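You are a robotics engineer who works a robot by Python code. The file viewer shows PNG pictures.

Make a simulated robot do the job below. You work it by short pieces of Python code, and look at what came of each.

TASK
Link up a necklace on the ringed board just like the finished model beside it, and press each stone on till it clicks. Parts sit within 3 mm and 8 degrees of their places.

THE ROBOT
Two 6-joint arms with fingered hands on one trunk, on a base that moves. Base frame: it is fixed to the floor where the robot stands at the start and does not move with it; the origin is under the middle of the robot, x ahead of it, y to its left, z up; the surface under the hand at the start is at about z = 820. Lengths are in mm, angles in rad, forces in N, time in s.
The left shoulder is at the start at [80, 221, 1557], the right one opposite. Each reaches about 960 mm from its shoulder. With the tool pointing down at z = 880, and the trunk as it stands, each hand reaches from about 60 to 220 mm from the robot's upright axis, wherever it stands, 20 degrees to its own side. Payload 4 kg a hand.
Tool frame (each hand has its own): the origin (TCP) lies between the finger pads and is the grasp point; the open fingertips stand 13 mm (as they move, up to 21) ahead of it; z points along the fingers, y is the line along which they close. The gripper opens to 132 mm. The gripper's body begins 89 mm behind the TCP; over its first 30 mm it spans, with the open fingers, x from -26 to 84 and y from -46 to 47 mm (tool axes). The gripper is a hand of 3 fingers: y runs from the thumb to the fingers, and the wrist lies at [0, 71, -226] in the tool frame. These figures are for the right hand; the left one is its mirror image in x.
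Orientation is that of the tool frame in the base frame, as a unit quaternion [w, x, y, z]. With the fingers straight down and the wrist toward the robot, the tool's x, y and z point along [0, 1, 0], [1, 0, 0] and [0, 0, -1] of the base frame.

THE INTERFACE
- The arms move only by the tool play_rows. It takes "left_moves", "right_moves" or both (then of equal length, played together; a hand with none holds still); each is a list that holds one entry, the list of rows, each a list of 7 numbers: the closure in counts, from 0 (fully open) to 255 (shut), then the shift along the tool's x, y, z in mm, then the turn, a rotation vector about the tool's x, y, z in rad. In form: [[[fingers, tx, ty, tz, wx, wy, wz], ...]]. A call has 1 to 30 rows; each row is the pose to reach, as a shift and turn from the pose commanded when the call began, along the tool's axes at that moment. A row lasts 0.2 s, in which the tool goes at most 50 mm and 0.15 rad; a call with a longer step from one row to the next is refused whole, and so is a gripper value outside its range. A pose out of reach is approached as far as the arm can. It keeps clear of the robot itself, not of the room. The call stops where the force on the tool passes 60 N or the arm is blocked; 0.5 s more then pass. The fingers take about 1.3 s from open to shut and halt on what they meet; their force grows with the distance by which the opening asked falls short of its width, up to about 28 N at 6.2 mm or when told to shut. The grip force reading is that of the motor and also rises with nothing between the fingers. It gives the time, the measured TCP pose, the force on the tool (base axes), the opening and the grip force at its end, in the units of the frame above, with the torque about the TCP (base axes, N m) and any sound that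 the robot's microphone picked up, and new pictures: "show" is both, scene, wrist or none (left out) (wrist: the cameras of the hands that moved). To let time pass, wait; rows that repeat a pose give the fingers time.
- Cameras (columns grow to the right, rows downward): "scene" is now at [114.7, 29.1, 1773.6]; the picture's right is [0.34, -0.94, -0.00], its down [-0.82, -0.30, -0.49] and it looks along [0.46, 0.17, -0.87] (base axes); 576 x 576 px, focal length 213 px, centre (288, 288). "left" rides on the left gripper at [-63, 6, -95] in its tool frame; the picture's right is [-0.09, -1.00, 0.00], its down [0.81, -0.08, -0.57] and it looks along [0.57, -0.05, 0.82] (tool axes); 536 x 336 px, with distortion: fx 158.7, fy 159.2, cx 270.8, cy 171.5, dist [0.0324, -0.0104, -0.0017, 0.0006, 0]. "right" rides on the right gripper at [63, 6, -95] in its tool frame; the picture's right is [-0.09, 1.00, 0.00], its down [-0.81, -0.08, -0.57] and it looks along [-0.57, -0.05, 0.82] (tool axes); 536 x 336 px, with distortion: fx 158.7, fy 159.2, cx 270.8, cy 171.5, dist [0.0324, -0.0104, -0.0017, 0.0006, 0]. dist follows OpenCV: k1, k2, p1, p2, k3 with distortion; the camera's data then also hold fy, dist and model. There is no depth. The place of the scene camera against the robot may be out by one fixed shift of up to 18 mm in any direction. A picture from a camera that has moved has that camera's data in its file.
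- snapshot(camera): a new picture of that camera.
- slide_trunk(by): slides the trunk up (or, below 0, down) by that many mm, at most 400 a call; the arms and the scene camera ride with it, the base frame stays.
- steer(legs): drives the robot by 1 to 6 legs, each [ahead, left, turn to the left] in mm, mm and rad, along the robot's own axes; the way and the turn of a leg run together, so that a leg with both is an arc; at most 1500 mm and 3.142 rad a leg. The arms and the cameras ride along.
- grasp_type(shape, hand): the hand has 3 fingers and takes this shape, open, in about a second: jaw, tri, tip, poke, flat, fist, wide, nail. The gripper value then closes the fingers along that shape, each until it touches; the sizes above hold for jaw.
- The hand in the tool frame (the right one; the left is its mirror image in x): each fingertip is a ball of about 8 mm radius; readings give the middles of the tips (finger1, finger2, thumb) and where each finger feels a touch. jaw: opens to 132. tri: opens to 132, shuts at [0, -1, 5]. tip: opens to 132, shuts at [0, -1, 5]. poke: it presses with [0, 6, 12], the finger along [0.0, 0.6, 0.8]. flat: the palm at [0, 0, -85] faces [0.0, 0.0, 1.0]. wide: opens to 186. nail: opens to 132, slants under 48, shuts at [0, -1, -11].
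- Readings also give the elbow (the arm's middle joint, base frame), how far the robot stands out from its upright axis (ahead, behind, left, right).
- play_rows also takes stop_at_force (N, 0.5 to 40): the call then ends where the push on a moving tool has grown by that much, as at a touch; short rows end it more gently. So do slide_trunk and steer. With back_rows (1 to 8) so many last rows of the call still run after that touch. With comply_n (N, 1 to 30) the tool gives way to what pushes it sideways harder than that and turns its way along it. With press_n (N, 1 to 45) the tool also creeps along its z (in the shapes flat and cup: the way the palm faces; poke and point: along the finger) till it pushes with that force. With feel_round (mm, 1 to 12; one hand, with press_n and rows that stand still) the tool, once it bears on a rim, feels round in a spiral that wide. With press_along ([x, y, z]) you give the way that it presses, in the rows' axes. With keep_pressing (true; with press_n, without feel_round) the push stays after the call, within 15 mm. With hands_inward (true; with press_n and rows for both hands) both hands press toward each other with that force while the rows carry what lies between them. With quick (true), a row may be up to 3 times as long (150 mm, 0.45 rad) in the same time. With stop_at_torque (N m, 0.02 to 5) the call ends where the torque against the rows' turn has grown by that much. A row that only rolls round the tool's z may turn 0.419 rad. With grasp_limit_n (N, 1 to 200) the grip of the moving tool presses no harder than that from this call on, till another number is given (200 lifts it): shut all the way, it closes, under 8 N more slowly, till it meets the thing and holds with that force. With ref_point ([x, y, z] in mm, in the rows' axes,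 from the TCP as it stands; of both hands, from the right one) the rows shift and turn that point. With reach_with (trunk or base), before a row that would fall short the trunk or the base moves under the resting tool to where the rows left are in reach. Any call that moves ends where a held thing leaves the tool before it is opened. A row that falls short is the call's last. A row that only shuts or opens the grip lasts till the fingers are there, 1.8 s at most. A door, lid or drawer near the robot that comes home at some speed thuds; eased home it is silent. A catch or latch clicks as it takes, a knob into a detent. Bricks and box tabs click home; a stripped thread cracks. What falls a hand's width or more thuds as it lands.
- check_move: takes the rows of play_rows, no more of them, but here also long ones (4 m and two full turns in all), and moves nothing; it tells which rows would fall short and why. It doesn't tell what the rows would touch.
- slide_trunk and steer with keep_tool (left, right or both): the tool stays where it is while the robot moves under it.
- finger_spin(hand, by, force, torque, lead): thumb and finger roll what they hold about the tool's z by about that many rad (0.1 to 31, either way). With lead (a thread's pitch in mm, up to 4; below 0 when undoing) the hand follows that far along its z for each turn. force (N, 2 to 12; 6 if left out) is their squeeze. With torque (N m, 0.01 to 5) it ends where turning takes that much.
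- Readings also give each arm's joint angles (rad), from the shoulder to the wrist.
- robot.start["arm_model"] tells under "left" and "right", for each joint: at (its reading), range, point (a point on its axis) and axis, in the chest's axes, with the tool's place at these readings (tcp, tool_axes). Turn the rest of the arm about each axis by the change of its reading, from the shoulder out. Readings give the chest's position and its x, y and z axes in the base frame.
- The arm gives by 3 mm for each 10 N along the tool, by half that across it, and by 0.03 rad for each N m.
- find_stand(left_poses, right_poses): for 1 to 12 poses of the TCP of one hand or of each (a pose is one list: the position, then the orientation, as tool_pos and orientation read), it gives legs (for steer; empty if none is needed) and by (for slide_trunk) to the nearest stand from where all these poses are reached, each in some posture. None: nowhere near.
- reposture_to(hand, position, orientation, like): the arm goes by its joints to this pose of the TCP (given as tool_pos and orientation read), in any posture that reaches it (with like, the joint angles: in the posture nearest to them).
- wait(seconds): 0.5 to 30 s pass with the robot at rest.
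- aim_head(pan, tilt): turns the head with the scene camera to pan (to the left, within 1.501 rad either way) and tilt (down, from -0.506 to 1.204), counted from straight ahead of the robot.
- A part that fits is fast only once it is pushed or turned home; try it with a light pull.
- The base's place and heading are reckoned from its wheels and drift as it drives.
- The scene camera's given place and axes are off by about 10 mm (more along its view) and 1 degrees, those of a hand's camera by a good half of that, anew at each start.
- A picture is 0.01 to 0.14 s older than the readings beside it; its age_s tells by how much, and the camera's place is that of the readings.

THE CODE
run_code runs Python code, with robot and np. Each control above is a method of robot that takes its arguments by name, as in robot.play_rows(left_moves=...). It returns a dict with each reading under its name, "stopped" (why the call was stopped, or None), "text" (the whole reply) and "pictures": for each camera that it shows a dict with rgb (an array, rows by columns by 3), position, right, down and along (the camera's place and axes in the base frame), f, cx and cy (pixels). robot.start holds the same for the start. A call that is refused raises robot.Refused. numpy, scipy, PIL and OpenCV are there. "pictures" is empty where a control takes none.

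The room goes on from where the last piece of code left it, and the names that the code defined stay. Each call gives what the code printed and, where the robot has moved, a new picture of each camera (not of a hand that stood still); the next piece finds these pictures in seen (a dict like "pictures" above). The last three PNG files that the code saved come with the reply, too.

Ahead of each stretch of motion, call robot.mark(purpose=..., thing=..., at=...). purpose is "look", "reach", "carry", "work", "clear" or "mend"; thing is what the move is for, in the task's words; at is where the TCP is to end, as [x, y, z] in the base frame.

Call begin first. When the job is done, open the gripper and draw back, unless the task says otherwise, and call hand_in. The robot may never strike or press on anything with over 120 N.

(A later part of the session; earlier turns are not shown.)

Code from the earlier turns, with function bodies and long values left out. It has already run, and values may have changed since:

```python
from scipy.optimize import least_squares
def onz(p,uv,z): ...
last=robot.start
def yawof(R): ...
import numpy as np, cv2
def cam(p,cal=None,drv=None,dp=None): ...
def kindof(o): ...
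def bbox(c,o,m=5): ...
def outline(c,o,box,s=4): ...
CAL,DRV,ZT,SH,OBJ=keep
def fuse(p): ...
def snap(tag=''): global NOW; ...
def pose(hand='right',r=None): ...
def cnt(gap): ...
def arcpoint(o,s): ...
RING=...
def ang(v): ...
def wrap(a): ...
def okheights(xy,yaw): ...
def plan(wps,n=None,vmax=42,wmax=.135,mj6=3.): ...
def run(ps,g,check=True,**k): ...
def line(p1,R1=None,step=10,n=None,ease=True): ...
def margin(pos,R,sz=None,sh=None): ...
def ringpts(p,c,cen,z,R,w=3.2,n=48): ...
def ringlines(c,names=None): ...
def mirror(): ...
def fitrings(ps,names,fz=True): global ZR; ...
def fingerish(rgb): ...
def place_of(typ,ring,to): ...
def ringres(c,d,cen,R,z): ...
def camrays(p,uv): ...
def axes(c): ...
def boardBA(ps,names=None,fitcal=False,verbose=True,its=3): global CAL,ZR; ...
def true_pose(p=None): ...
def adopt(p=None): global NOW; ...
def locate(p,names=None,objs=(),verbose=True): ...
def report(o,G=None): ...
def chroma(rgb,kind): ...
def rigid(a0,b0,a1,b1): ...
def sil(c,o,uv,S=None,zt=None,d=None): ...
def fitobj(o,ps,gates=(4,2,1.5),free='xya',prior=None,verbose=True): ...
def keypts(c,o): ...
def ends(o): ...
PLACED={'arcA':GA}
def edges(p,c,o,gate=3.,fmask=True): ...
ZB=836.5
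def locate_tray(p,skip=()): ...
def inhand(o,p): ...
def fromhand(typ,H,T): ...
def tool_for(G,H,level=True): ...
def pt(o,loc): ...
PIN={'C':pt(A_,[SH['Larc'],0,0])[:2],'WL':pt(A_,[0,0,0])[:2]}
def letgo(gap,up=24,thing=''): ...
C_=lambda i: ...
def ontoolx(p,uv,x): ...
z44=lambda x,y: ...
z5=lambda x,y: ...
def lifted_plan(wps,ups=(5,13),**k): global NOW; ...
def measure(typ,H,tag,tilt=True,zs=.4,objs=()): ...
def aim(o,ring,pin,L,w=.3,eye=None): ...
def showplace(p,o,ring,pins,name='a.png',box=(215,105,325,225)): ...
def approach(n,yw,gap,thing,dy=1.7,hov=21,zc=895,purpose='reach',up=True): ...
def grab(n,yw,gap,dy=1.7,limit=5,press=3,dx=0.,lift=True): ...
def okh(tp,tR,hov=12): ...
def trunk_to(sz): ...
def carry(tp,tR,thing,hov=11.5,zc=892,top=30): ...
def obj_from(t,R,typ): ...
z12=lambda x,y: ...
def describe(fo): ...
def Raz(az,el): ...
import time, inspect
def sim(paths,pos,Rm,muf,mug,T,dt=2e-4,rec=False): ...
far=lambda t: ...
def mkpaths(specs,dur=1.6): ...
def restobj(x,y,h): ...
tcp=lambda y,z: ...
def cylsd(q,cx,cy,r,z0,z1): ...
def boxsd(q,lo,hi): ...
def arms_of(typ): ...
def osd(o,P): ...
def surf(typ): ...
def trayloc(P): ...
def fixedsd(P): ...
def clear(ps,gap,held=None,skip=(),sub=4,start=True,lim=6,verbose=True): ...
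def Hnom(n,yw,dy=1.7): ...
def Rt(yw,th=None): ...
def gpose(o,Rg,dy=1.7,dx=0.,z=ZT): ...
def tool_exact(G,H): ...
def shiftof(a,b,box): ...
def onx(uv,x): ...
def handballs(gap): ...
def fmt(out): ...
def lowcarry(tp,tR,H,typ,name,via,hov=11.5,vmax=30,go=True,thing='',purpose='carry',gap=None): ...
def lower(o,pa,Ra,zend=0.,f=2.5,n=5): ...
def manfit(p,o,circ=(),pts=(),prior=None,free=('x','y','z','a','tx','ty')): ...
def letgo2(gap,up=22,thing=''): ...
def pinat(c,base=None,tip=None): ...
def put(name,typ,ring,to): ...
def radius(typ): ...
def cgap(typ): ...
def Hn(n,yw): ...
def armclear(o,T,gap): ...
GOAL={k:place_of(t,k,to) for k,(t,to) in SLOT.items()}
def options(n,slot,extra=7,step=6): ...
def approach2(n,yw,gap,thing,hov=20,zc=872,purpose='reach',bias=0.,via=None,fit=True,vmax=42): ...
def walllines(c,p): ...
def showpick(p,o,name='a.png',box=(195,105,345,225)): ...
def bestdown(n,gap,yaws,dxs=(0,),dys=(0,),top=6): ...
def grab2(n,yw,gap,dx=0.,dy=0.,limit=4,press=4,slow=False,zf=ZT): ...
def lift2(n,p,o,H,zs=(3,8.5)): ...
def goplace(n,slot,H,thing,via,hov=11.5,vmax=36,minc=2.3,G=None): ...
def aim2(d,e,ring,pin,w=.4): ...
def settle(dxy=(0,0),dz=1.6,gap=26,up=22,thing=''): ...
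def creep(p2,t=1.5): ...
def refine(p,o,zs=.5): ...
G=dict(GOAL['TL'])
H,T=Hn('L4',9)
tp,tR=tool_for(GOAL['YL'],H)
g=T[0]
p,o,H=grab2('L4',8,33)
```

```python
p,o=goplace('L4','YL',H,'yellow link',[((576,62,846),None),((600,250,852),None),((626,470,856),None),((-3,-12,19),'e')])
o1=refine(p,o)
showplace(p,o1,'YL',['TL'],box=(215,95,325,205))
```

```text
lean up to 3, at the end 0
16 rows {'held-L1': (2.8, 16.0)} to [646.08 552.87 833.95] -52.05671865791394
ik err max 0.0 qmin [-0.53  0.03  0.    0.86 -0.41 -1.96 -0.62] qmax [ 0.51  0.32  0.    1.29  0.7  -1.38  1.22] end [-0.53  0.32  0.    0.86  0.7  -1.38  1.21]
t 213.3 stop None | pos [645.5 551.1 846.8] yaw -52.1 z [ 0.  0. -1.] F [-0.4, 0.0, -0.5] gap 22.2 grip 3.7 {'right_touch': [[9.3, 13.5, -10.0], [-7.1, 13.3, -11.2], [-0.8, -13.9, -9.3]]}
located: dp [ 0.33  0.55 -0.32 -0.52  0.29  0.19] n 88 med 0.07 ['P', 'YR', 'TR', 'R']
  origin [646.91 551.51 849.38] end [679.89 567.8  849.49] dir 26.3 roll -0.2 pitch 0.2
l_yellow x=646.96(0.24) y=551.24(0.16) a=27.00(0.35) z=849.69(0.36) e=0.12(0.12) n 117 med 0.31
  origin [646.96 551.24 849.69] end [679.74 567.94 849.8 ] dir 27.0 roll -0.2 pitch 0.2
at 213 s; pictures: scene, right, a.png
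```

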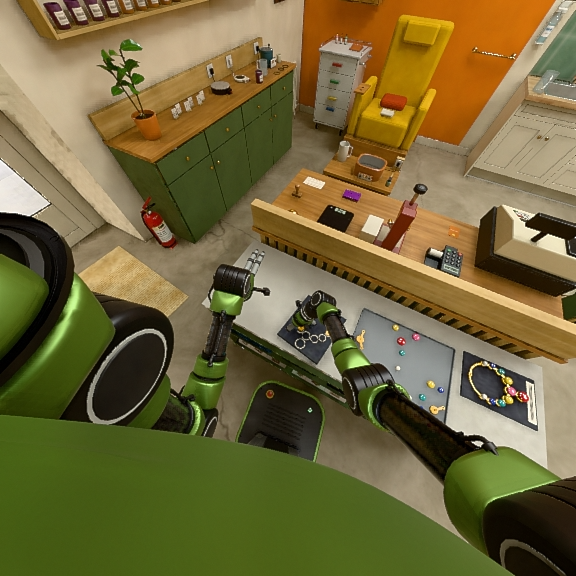

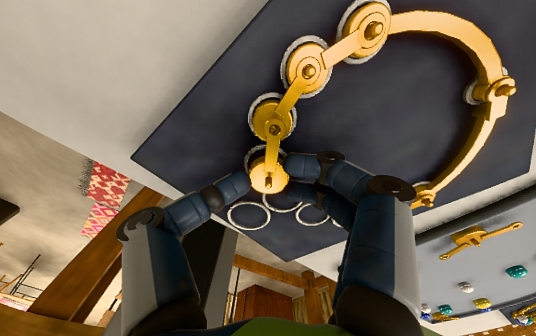

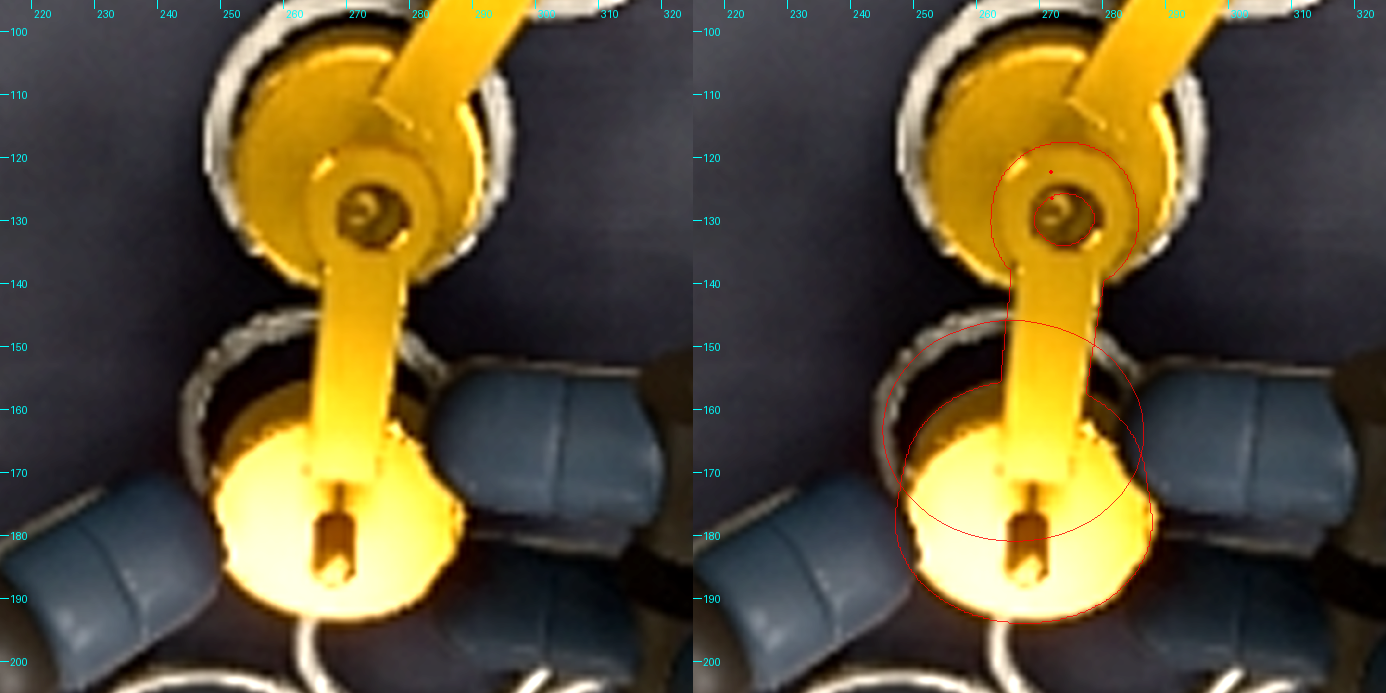

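```python
pa,Ra=aim2(np.array([647.1,551.2]),np.array([679.9,567.8]),RING['YL'],PIN['TL']); H1=inhand(o1,p)
r=lower(o1,pa,Ra)
p=snap('L4 down'); locate(p); adopt(); o=fromhand('l_yellow',H1,pose()); report(o); print(RING['YL'])
showplace(p,GOAL['YL'],'YL',['TL'],box=(215,100,325,205))
```

```text
disc off [ 1.05 -1.26] eye off [ 1.2 -0.7] -> after [-0.14 -0.07] [0.21 0.1 ] turn -0.7
t 214.8 stop stopped in row 5 (right hand): the force on the tool changed by as much as was asked; the commanded pose now lies on the row's line, as far along as the tool got | pos [645.  552.1 836. ] yaw -52.6 z [ 0. -0. -1.] F [0.9, -0.7, 0.0] gap 22.3 grip 4.4 {'right_touch': [[9.1, 13.0, -5.8], [-7.4, 13.3, -8.0], [0.0, -14.6, -10.1]]}
  >> ["stopped in row 5 (right hand): the force on the tool changed by as much as was asked; the commanded pose now lies on the row's line, as far along as the tool got"]
located: dp [-0.14  0.25  0.57  0.46 -0.48  0.48] n 102 med 0.07 ['P', 'YR', 'TR', 'R']
  origin [645.71 552.42 838.84] end [678.63 568.85 838.88] dir 26.5 roll -0.3 pitch 0.1
[646.05 552.46]
at 215 s; pictures: scene, right, a.png
```

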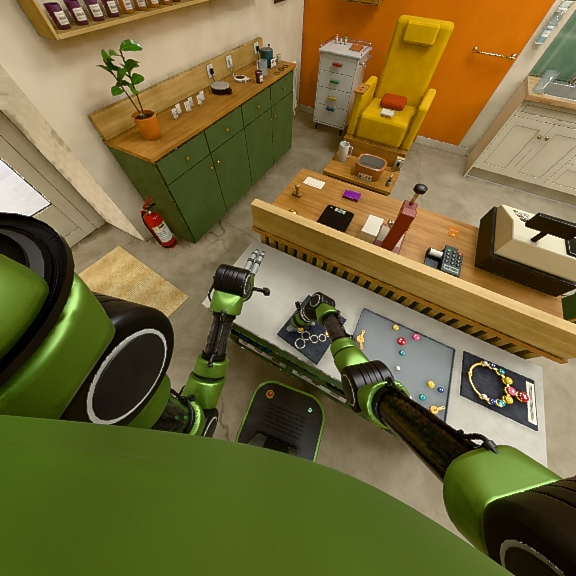

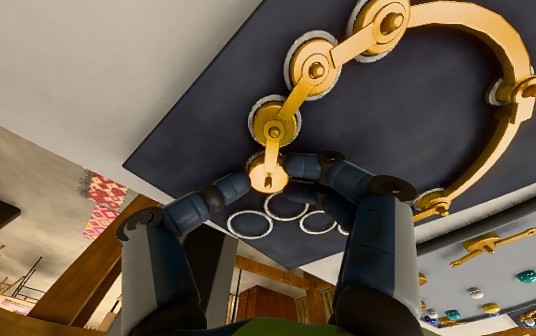

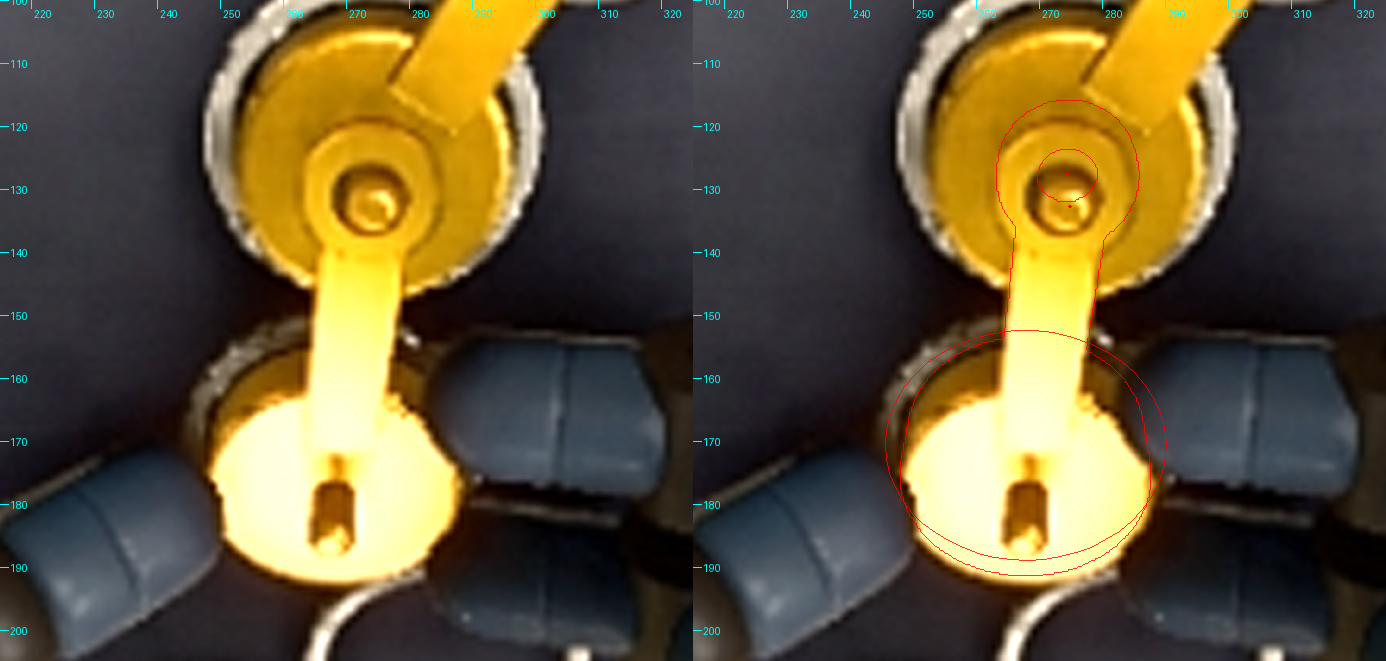

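```python
r=settle((0,0),dz=1.3,gap=32,thing='yellow link')
p=snap('L4 released'); locate(p); adopt()
G=dict(GOAL['YL']); G['e']=.2
o=fitobj(G,p,gates=(2,1.3)); report(o)
showplace(p,G,'YL',['TL'],box=(215,90,325,195))
```

```text
t 215.4 stop None | pos [644.9 552.  836. ] yaw -52.6 z [ 0. -0. -1.] F [-1.0, 0.3, 2.3] gap 22.8 grip 4.3 {'right_touch': [[8.7, 14.2, -6.5], [-7.8, 14.0, -7.2], [1.2, -12.8, -10.0]]}
t 217.4 stop None | pos [645.7 552.2 855.3] yaw -52.6 z [ 0.  0. -1.] F [0.2, -0.3, 0.2] gap 32.7 grip 0.0 {}
located: dp [-0.16  0.59  0.39  0.06 -0.46  0.73] n 83 med 0.08 ['P', 'YR', 'R']
l_yellow x=645.73(0.15) y=551.61(0.12) a=27.25(0.56) n 112 med 0.27
  origin [645.73 551.61 836.5 ] end [678.43 568.45 836.5 ] dir 27.2 roll 0.0 pitch 0.0
at 217 s; pictures: scene, right, a.png
```

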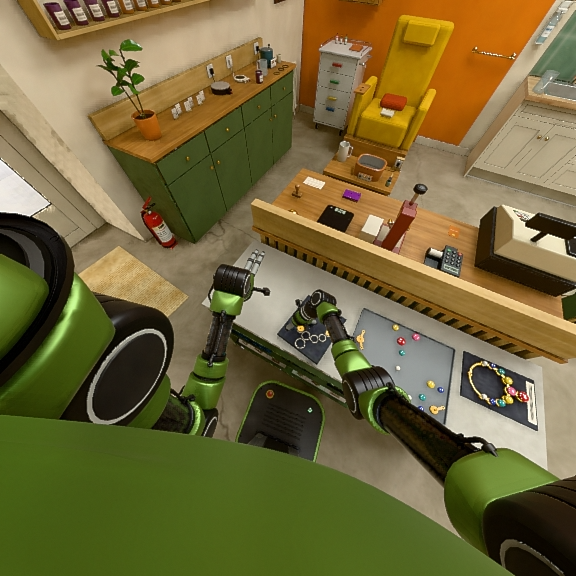

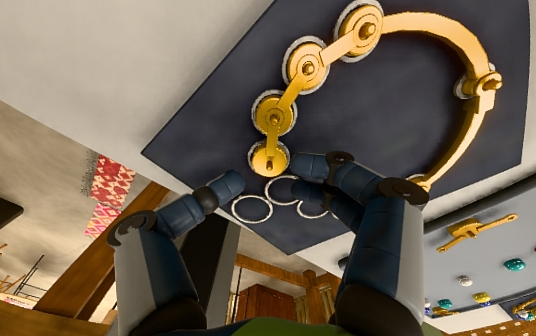

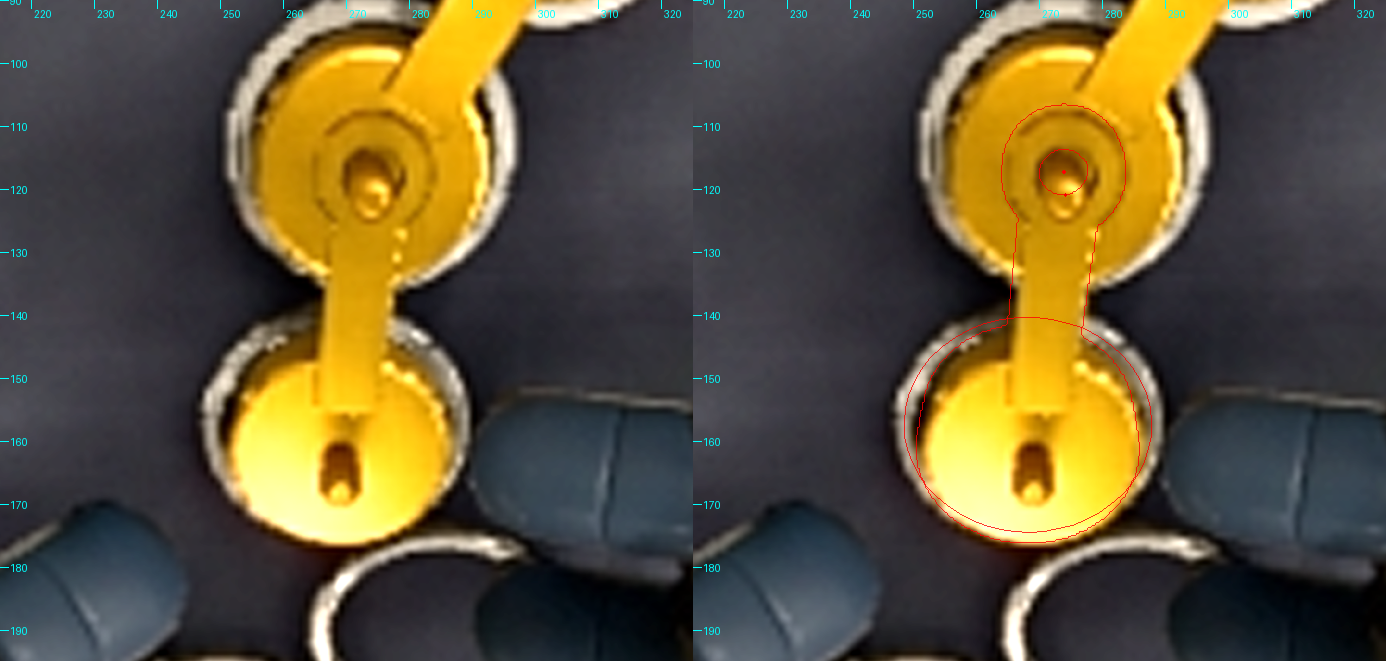

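```python
PIN['YL']=np.array([645.85,551.85]); put('L4','l_yellow','YL','TL')
GOAL['TR']['a']=np.radians(ang(PIN['BR']-RING['TR']))
for yw in (-54,-51,-48,-45,-42):
    H,T=Hn('L6',yw); tp,tR=tool_for(GOAL['TR'],H)
    print(yw,margin(T[0]+[0,0,20],T[1]),fmt(clear([T],27,skip=['L6'],start=False,verbose=False,lim=3)),'%.0f'%yawof(tR),margin(tp,tR),margin(tp+[0,0,20],tR))
p=approach2('L6',-48,27,'teal link',bias=1.,zc=866)
showpick(p,OBJ['L6'])
```

```text
-54 (np.float64(3.3), np.float64(152.5), 108) {'hand-rim': (1.0, 0.0)} -154 (np.float64(82.7), np.float64(-6.5), 112) (np.float64(79.1), np.float64(-6.6), 129)
-51 (np.float64(2.8), np.float64(155.0), 107) {'hand-rim': (0.3, 0.0)} -151 (np.float64(82.6), np.float64(-3.0), 112) (np.float64(79.0), np.float64(-3.3), 129)
-48 (np.float64(2.4), np.float64(157.4), 106) {'hand-rim': (-0.4, 0.0)} -148 (np.float64(82.3), np.float64(3.4), 112) (np.float64(78.7), np.float64(2.6), 129)
-45 (np.float64(2.0), np.float64(159.9), 106) {'hand-rim': (-0.9, 0.0)} -145 (np.float64(81.7), np.float64(9.7), 111) (np.float64(78.2), np.float64(8.5), 128)
-42 (np.float64(1.8), np.float64(162.4), 106) {'hand-rim': (-1.3, 0.0)} -142 (np.float64(80.9), np.float64(15.8), 111) (np.float64(77.4), np.float64(14.2), 128)
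lean up to 3, at the end 0
13 rows {}
ik err max 0.0 qmin [-0.5  -0.11  0.    1.05  0.16 -1.97  0.25] qmax [ 0.58  0.24  0.    1.46  0.69 -1.46  1.25] end [ 0.58 -0.03  0.    1.31  0.16 -1.97  0.25]
t 220.5 stop None | pos [527.8 129.3 845.7] yaw -48.2 z [-0.  0. -1.] F [-0.3, -0.6, -0.3] gap 26.7 grip 0.1 {}
located: dp [ 0.11  0.46 -0.75 -1.31 -0.32 -0.4 ] n 111 med 0.09 []
[527.51 130.48 844.32]
l_teal x=527.48(0.11) y=131.49(0.09) a=65.93(0.26) n 181 med 0.21
  moved by 0.3
at 221 s; pictures: scene, right, a.png
```

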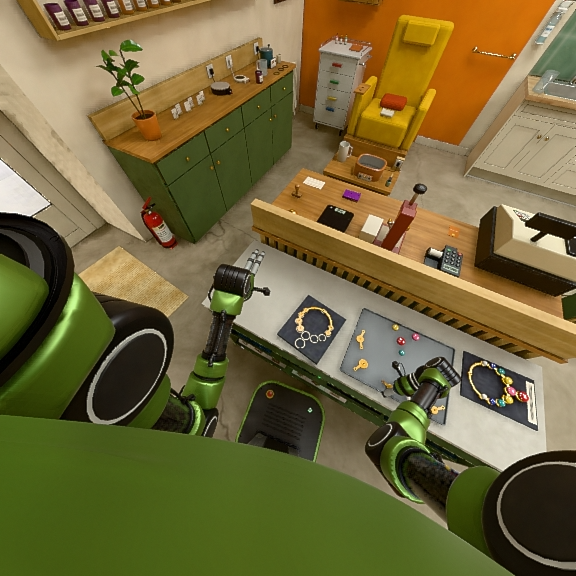

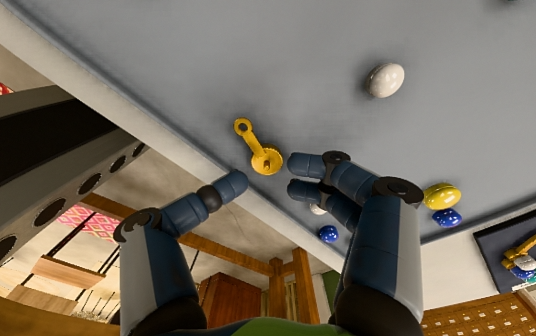

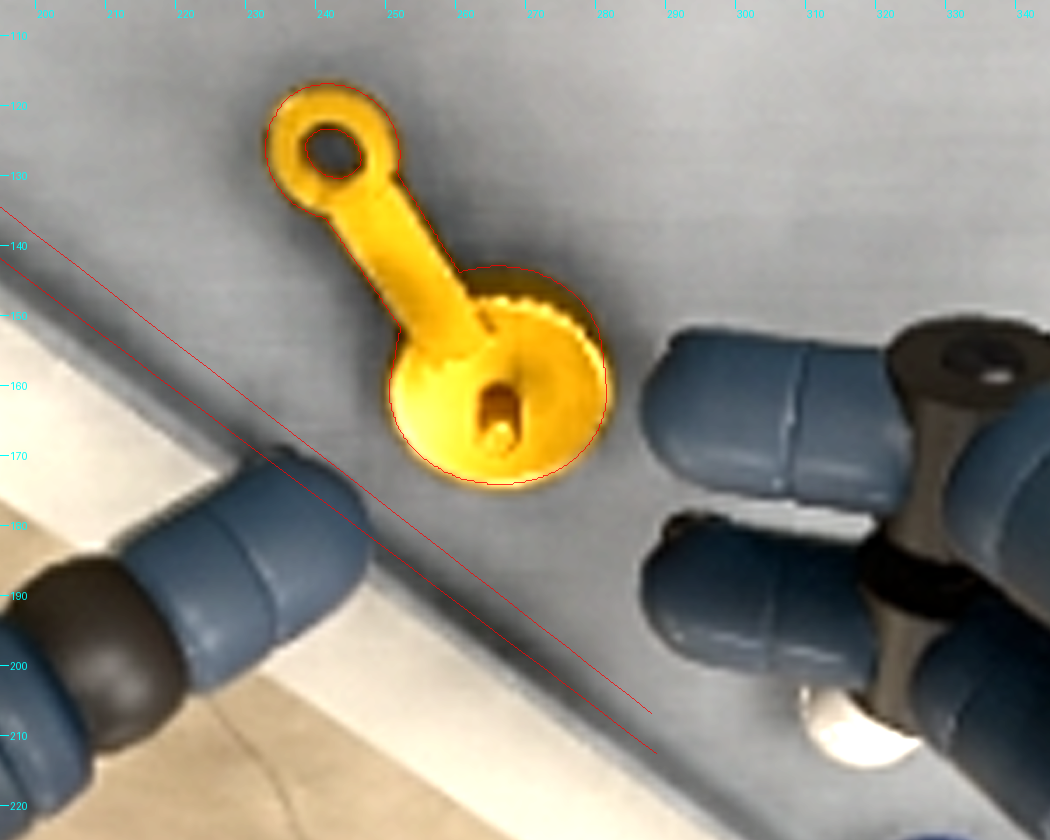

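```python
p,o,H=grab2('L6',-47.5,27,dy=.8,slow=True)
if H is not None and last['right_grasp_force']>2.5: p2=lift2('L6',p,o,H); creep(p2)
tp,tR=tool_for(GOAL['TR'],H); print(yawof(tR),margin(tp,tR),margin(tp+[0,0,20],tR))
```

```text
t 222.5 stop None | pos [526.2 131.7 824.3] yaw -47.7 z [ 0.  0. -1.] F [0.1, -0.5, 0.3] gap 27.3 grip 0.1 {'right_touch': [None, None, [-1.9, -21.5, -1.0]]}
t 223.9 stop None | pos [526.5 133.7 822.6] yaw -47.7 z [ 0.  0. -1.] F [-0.6, 0.2, 1.8] gap 20.5 grip 4.0 {'right_touch': [[7.6, 12.4, -7.7], [-7.5, 12.3, -7.7], [0.0, -14.1, -8.3]]}
[[12.3, 18.1, -10.4], [-12.2, 16.7, -10.6], [-0.5, -19.8, -13.4]]
located: dp [-0.14  0.14 -0.05 -0.15 -0.16  0.13] n 108 med 0.07 []
[525.98 133.63 822.41]
l_teal x=526.29(0.11) y=132.57(0.09) a=64.80(0.27) n 181 med 0.25
in hand [-0.48  0.99 -3.09] arm -22.4
t 224.9 stop None | pos [525.8 133.  831.4] yaw -47.7 z [ 0.  0. -1.] F [-0.4, 0.0, 0.3] gap 19.7 grip 4.0 {'right_touch': [[7.8, 12.5, -7.9], [-7.5, 11.7, -8.2], [-0.3, -12.3, -11.1]]}
located: dp [ 0.42  0.53 -0.43 -0.82 -0.11 -0.74] n 111 med 0.09 []
shift in hand (px) [ 0.32 -0.33]
creep px [-0. -0.]
-147.63014365284096 (np.float64(81.9), np.float64(5.1), 114) (np.float64(78.3), np.float64(4.1), 131)
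at 225 s; pictures: scene, right, a.png
```

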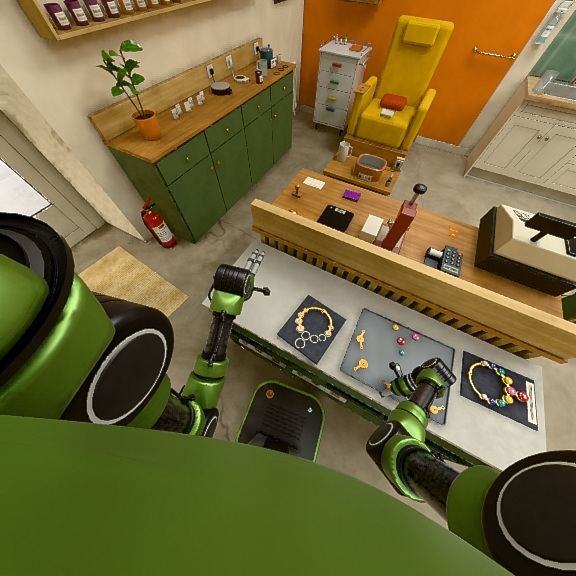

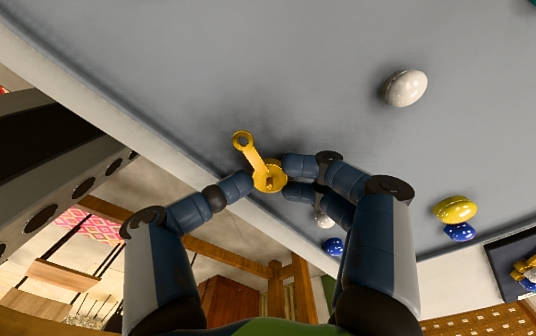

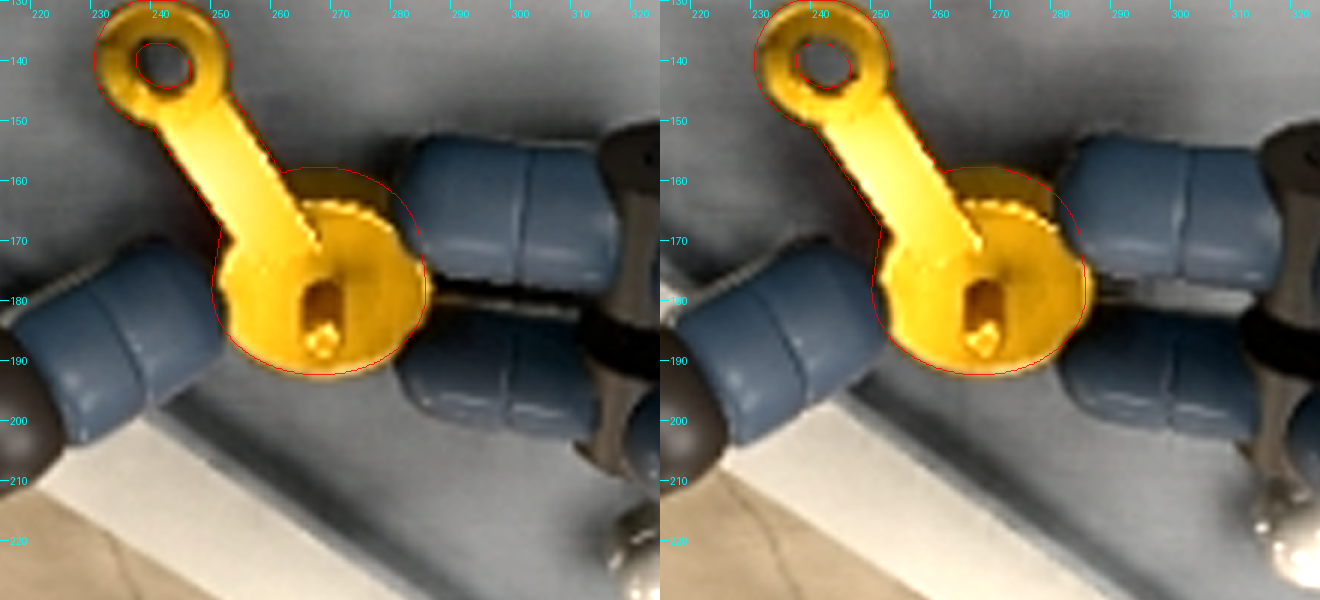

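```python
H=(H[0]+[0,.45,.3],H[1])
p,o=goplace('L6','TR',H,'teal link',[((530,146,846),None),((585,300,855),None),((-8,-22,21),'e')])
o1=refine(p,o)
showplace(p,o1,'TR',['BR'],box=(205,100,315,210))
```

```text
16 rows {'held-L2': (2.8, 16.0)} to [639.64 447.16 833.71] -147.63014365284096
ik err max 0.1 qmin [-0.46 -0.23  0.    1.33  0.14 -1.95  0.32] qmax [ 0.57 -0.04  0.    1.54  0.72 -0.61  2.93] end [-0.46 -0.1   0.    1.39  0.14 -0.61  2.93]
t 228.7 stop None | pos [637.4 448.5 846.7] yaw -147.5 z [ 0.   -0.01 -1.  ] F [0.1, 1.4, 0.4] gap 19.7 grip 3.8 {'right_touch': [[8.1, 11.7, -7.3], [-7.0, 11.9, -8.5], [1.6, -10.6, -10.3]]}
located: dp [ 0.15  0.53  0.11 -0.09  0.11  0.02] n 96 med 0.11 ['P', 'YR', 'TR', 'R']
  origin [636.1  448.24 848.7 ] end [663.59 428.96 848.82] dir -35.1 roll -0.3 pitch 0.2
l_teal x=636.23(0.18) y=448.07(0.23) a=-36.03(0.34) z=848.79(0.32) e=0.24(0.11) n 105 med 0.18
  origin [636.23 448.07 848.79] end [663.38 428.32 848.91] dir -36.0 roll -0.3 pitch 0.2
at 229 s; pictures: scene, right, a.png
```

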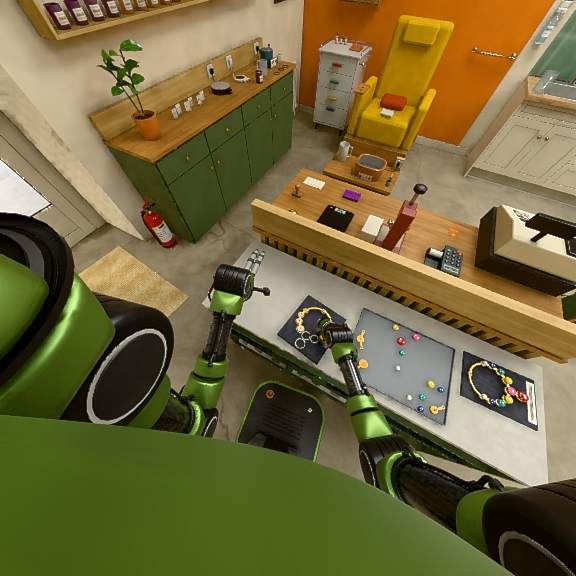

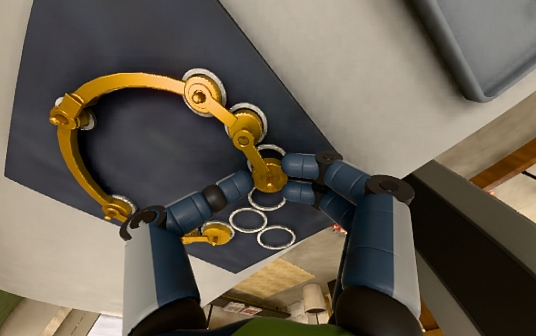

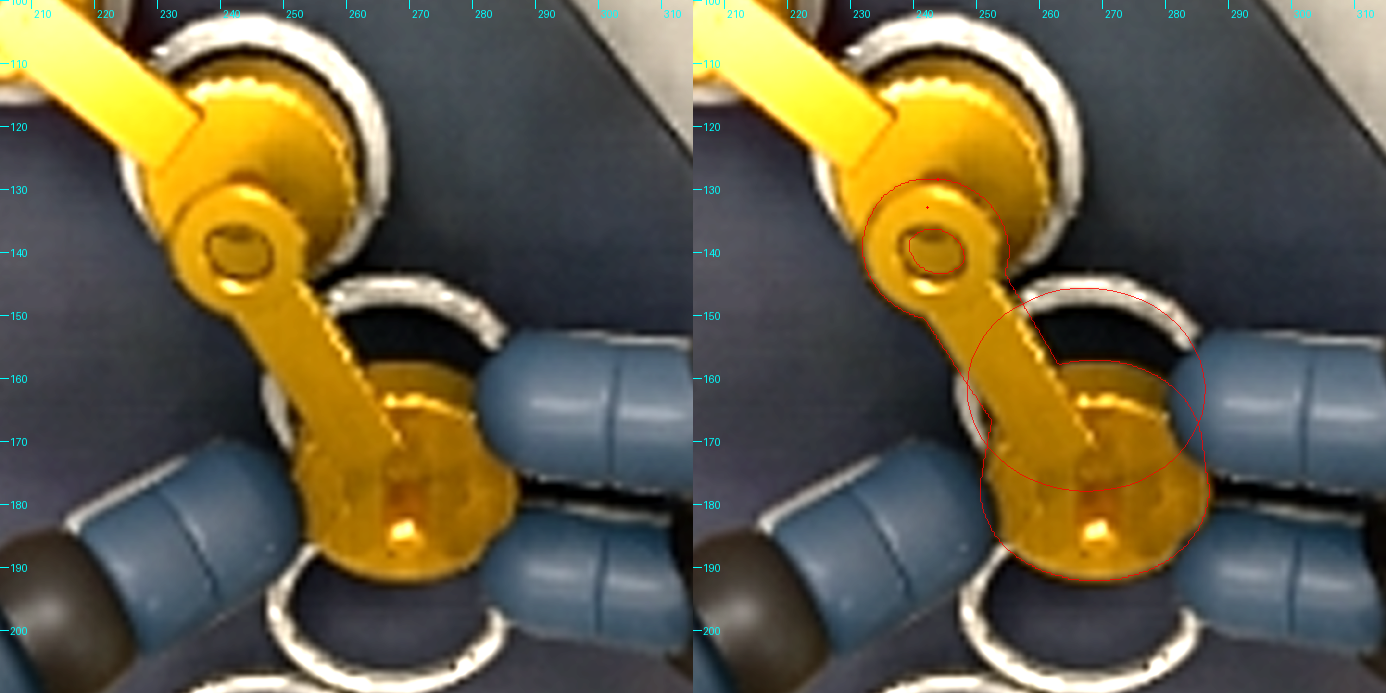

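```python
def disc_from(c,uv,R,x0,z=ZB+8.3):
    P=np.array([np.ravel(onz(c,np.array([u],float),z))[:2] for u in uv]); s=least_squares(lambda x:np.linalg.norm(P-x,axis=1)-R,x0); print('disc',s.x,s.fun.round(1)); return s.x
c=cam(p,dp=p['dp']); b=disc_from(c,[(227.5,127),(231,117),(243,112.3),(254,116),(261,126),(261,133)],11.1,PIN['BR'])
print(fitobj(PLACED['L2'],p,gates=(1.5,1.2),free='xy'))
H1=inhand(o1,p); H1=(H1[0]+[0,.2,0],H1[1])
def stage(typ,H1,ring,pin,tag,dz=2.2,L=None):
    L=L or SH['L'+typ[2:]]; o=fromhand(typ,H1,pose()); pa,Ra=aim2(pt(o,[0,0,0]),pt(o,[L,0,9.7]),ring,pin); p0,R0=pose()
    r=run([(pa-[0,0,dz*.5],Ra),(pa-[0,0,dz],Ra)],255,check=False)
    p=snap(tag); locate(p); adopt(); o=fromhand(typ,H1,pose()); report(o); return p,o
p,o=stage('l_teal',H1,RING['TR'],PIN['BR'],'L6 low')
showplace(p,o,'TR',['BR'],box=(205,100,315,210))
```

```text
disc [664.96 427.93] [-0.1  0.1 -0.1 -0.   0.1 -0.1]
l_blue x=665.22(0.12) y=427.73(0.08) n 164 med 0.33
{'typ': 'l_blue', 'x': 665.2227263231861, 'y': 427.73323571961544, 'a': np.float64(-0.21866894587394137), 'z': 836.5, 'e': 0.2}
  disc off [-2.11  1.16] eye off [-2.39  0.87] -> after [ 0.02 -0.01] [-0.03  0.02] turn 0.7
t 229.4 stop None | pos [640.4 445.3 844.1] yaw -147.0 z [-0.  0. -1.] F [0.0, 0.1, 0.1] gap 19.7 grip 3.7 {'right_touch': [[8.9, 11.1, -8.1], [-7.1, 11.9, -8.3], [0.2, -11.3, -10.4]]}
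located: dp [ 0.72  0.76  0.42 -0.73  0.49  0.35] n 93 med 0.09 ['P', 'YR', 'R']
  origin [639.41 445.91 846.94] end [666.72 426.39 846.74] dir -35.6 roll -0.0 pitch -0.3
at 229 s; pictures: scene, right, a.png
```

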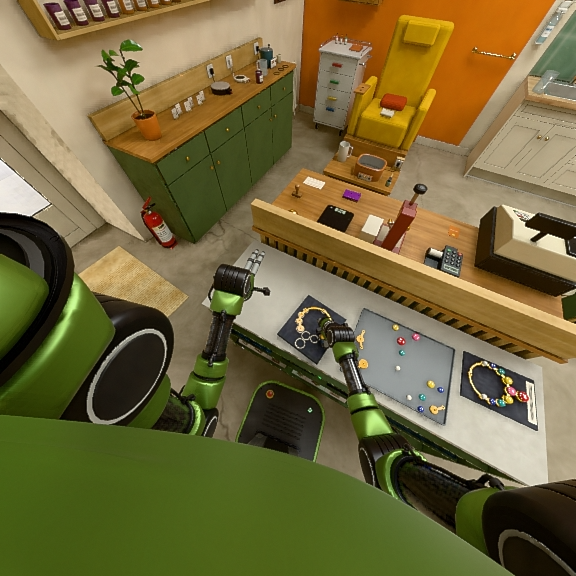

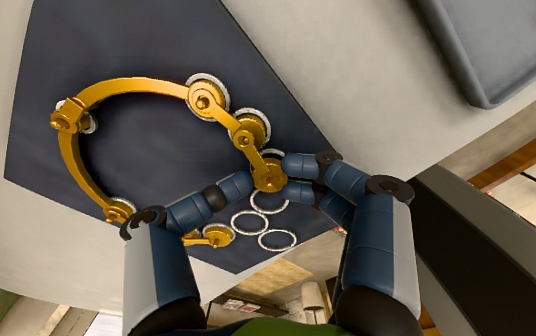

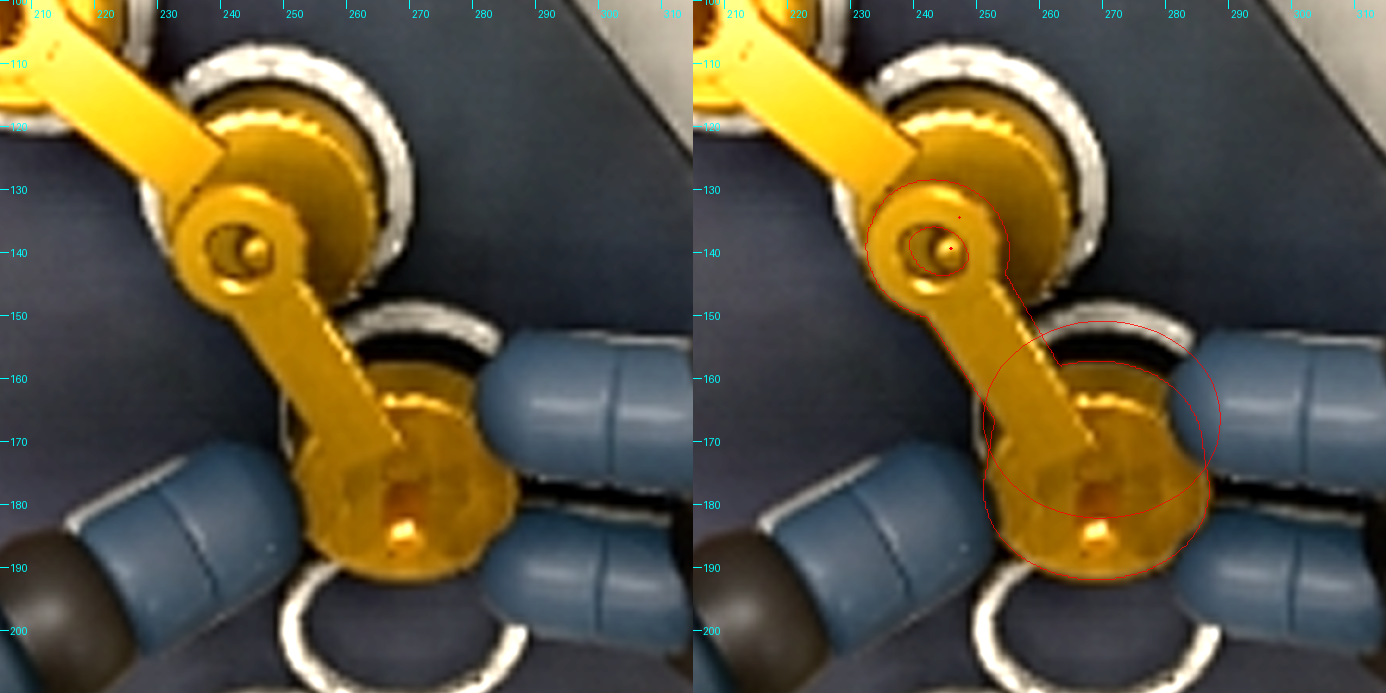

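```python
a=pose()[0].copy(); time.sleep(.8)
r=robot.snapshot(camera='right'); print([k for k in r if k!='pictures'][:40])
p=snap('L6 low b'); locate(p); adopt(); print(pose()[0]-a)
```

```text
['stopped', 'text', 'taken']
located: dp [ 0.74  0.75  0.42 -0.74  0.48  0.33] n 94 med 0.10 ['P', 'YR', 'R']
[ 0.01 -0.02  0.01]
at 229 s; pictures: none, as the robot has not moved
```

```python
PIN['BR']=np.array([665.35,427.6])
o=fromhand('l_teal',H1,pose()); pa,Ra=aim2(pt(o,[0,0,0]),pt(o,[33.6,0,9.7]),RING['TR'],PIN['BR'])
r=lower(o,pa,Ra)
p=snap('L6 down'); locate(p); adopt(); o=fromhand('l_teal',H1,pose()); report(o); print(RING['TR'])
showplace(p,GOAL['TR'],'TR',['BR'],box=(205,105,315,210))
```

```text
disc off [ 1.26 -0.9 ] eye off [ 1.46 -1.27] -> after [-0.12  0.09] [ 0.19 -0.13] turn 0.3
t 230.8 stop stopped in row 5 (right hand): the force on the tool changed by as much as was asked; the commanded pose now lies on the row's line, as far along as the tool got | pos [639.5 446.7 836.4] yaw -147.0 z [-0. -0. -1.] F [-0.4, -0.1, 0.6] gap 19.7 grip 4.4 {'right_touch': [[6.9, 11.6, -6.8], [-7.2, 11.7, -7.9], [-0.2, -12.2, -11.9]]}
  >> ["stopped in row 5 (right hand): the force on the tool changed by as much as was asked; the commanded pose now lies on the row's line, as far along as the tool got"]
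located: dp [ 0.41 -0.25  0.33 -0.58 -0.04 -0.02] n 101 med 0.09 ['P', 'YR', 'R']
  origin [638.52 446.05 839.04] end [665.85 426.54 838.9 ] dir -35.5 roll -0.1 pitch -0.3
[638.17 446.8 ]
at 231 s; pictures: scene, right, a.png
```

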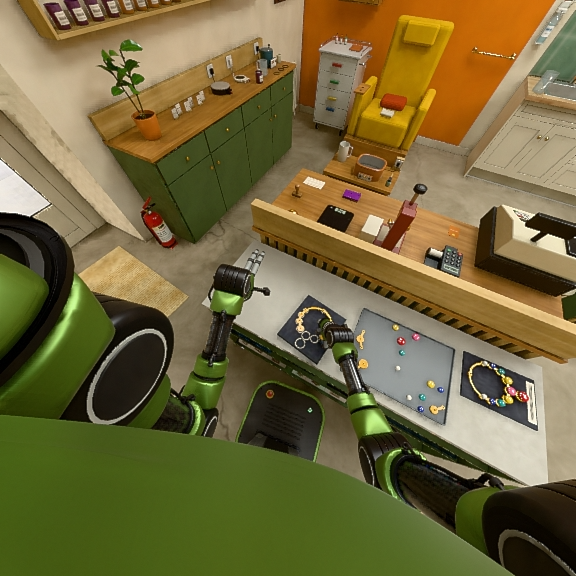

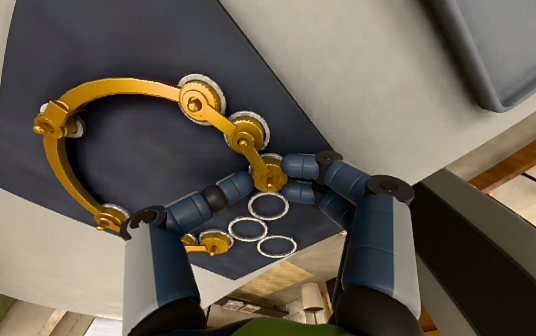

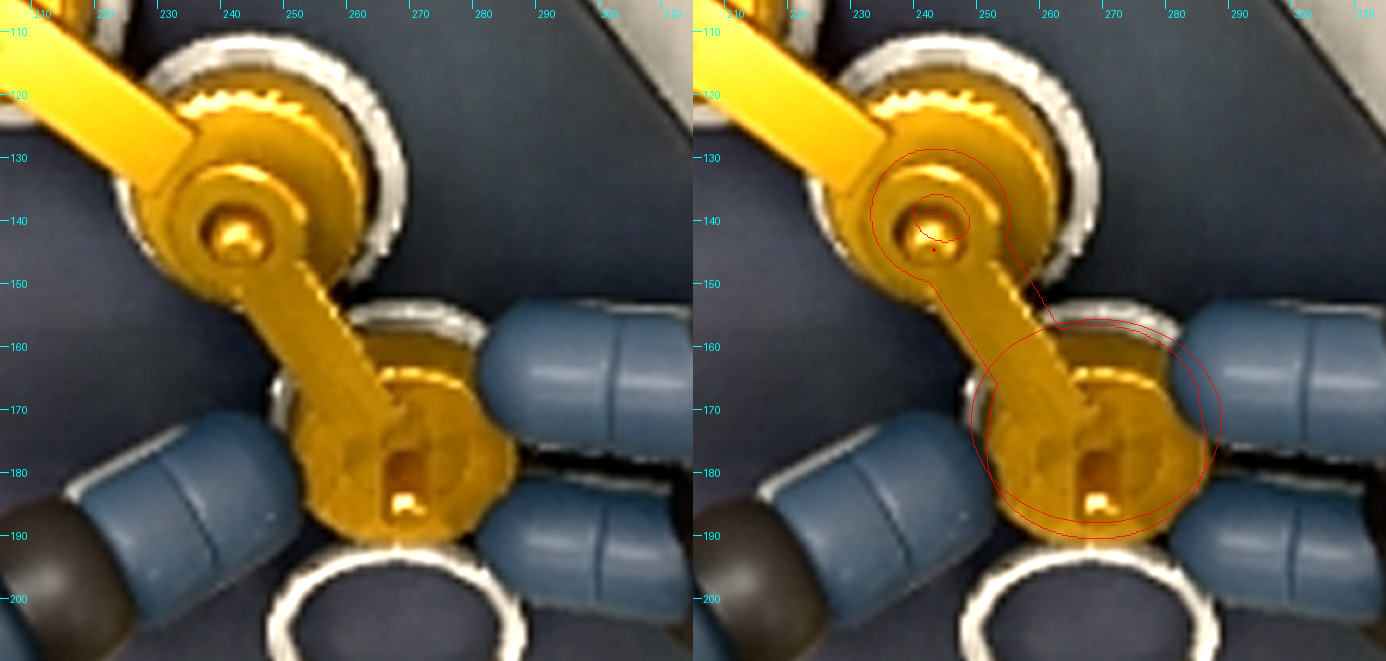

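```python
r=settle((-.35,.8),dz=1.7,gap=29,thing='teal link')
p=snap('L6 released'); locate(p); adopt()
G=dict(GOAL['TR']); G['e']=.2
o=fitobj(G,p,gates=(2,1.3)); report(o)
showplace(p,G,'TR',['BR'],box=(210,95,320,195))
```

```text
t 231.6 stop None | pos [639.6 447.5 834.4] yaw -147.0 z [-0. -0. -1.] F [0.3, -1.5, 3.3] gap 19.5 grip 4.2 {'right_touch': [[8.9, 12.1, -5.4], [-9.5, 12.7, -5.4], [0.8, -12.1, -10.5]]}
t 233.5 stop None | pos [636.9 449.5 854.8] yaw -147.0 z [-0. -0. -1.] F [0.2, 0.1, -0.1] gap 29.9 grip 0.1 {}
located: dp [ 0.65 -0.15  0.23 -0.28  0.29  0.16] n 101 med 0.10 ['P', 'YR', 'R']
l_teal x=637.76(0.16) y=447.25(0.14) a=-34.41(0.54) n 101 med 0.29
  origin [637.76 447.25 836.5 ] end [665.45 428.28 836.5 ] dir -34.4 roll 0.0 pitch -0.0
at 234 s; pictures: scene, right, a.png
```

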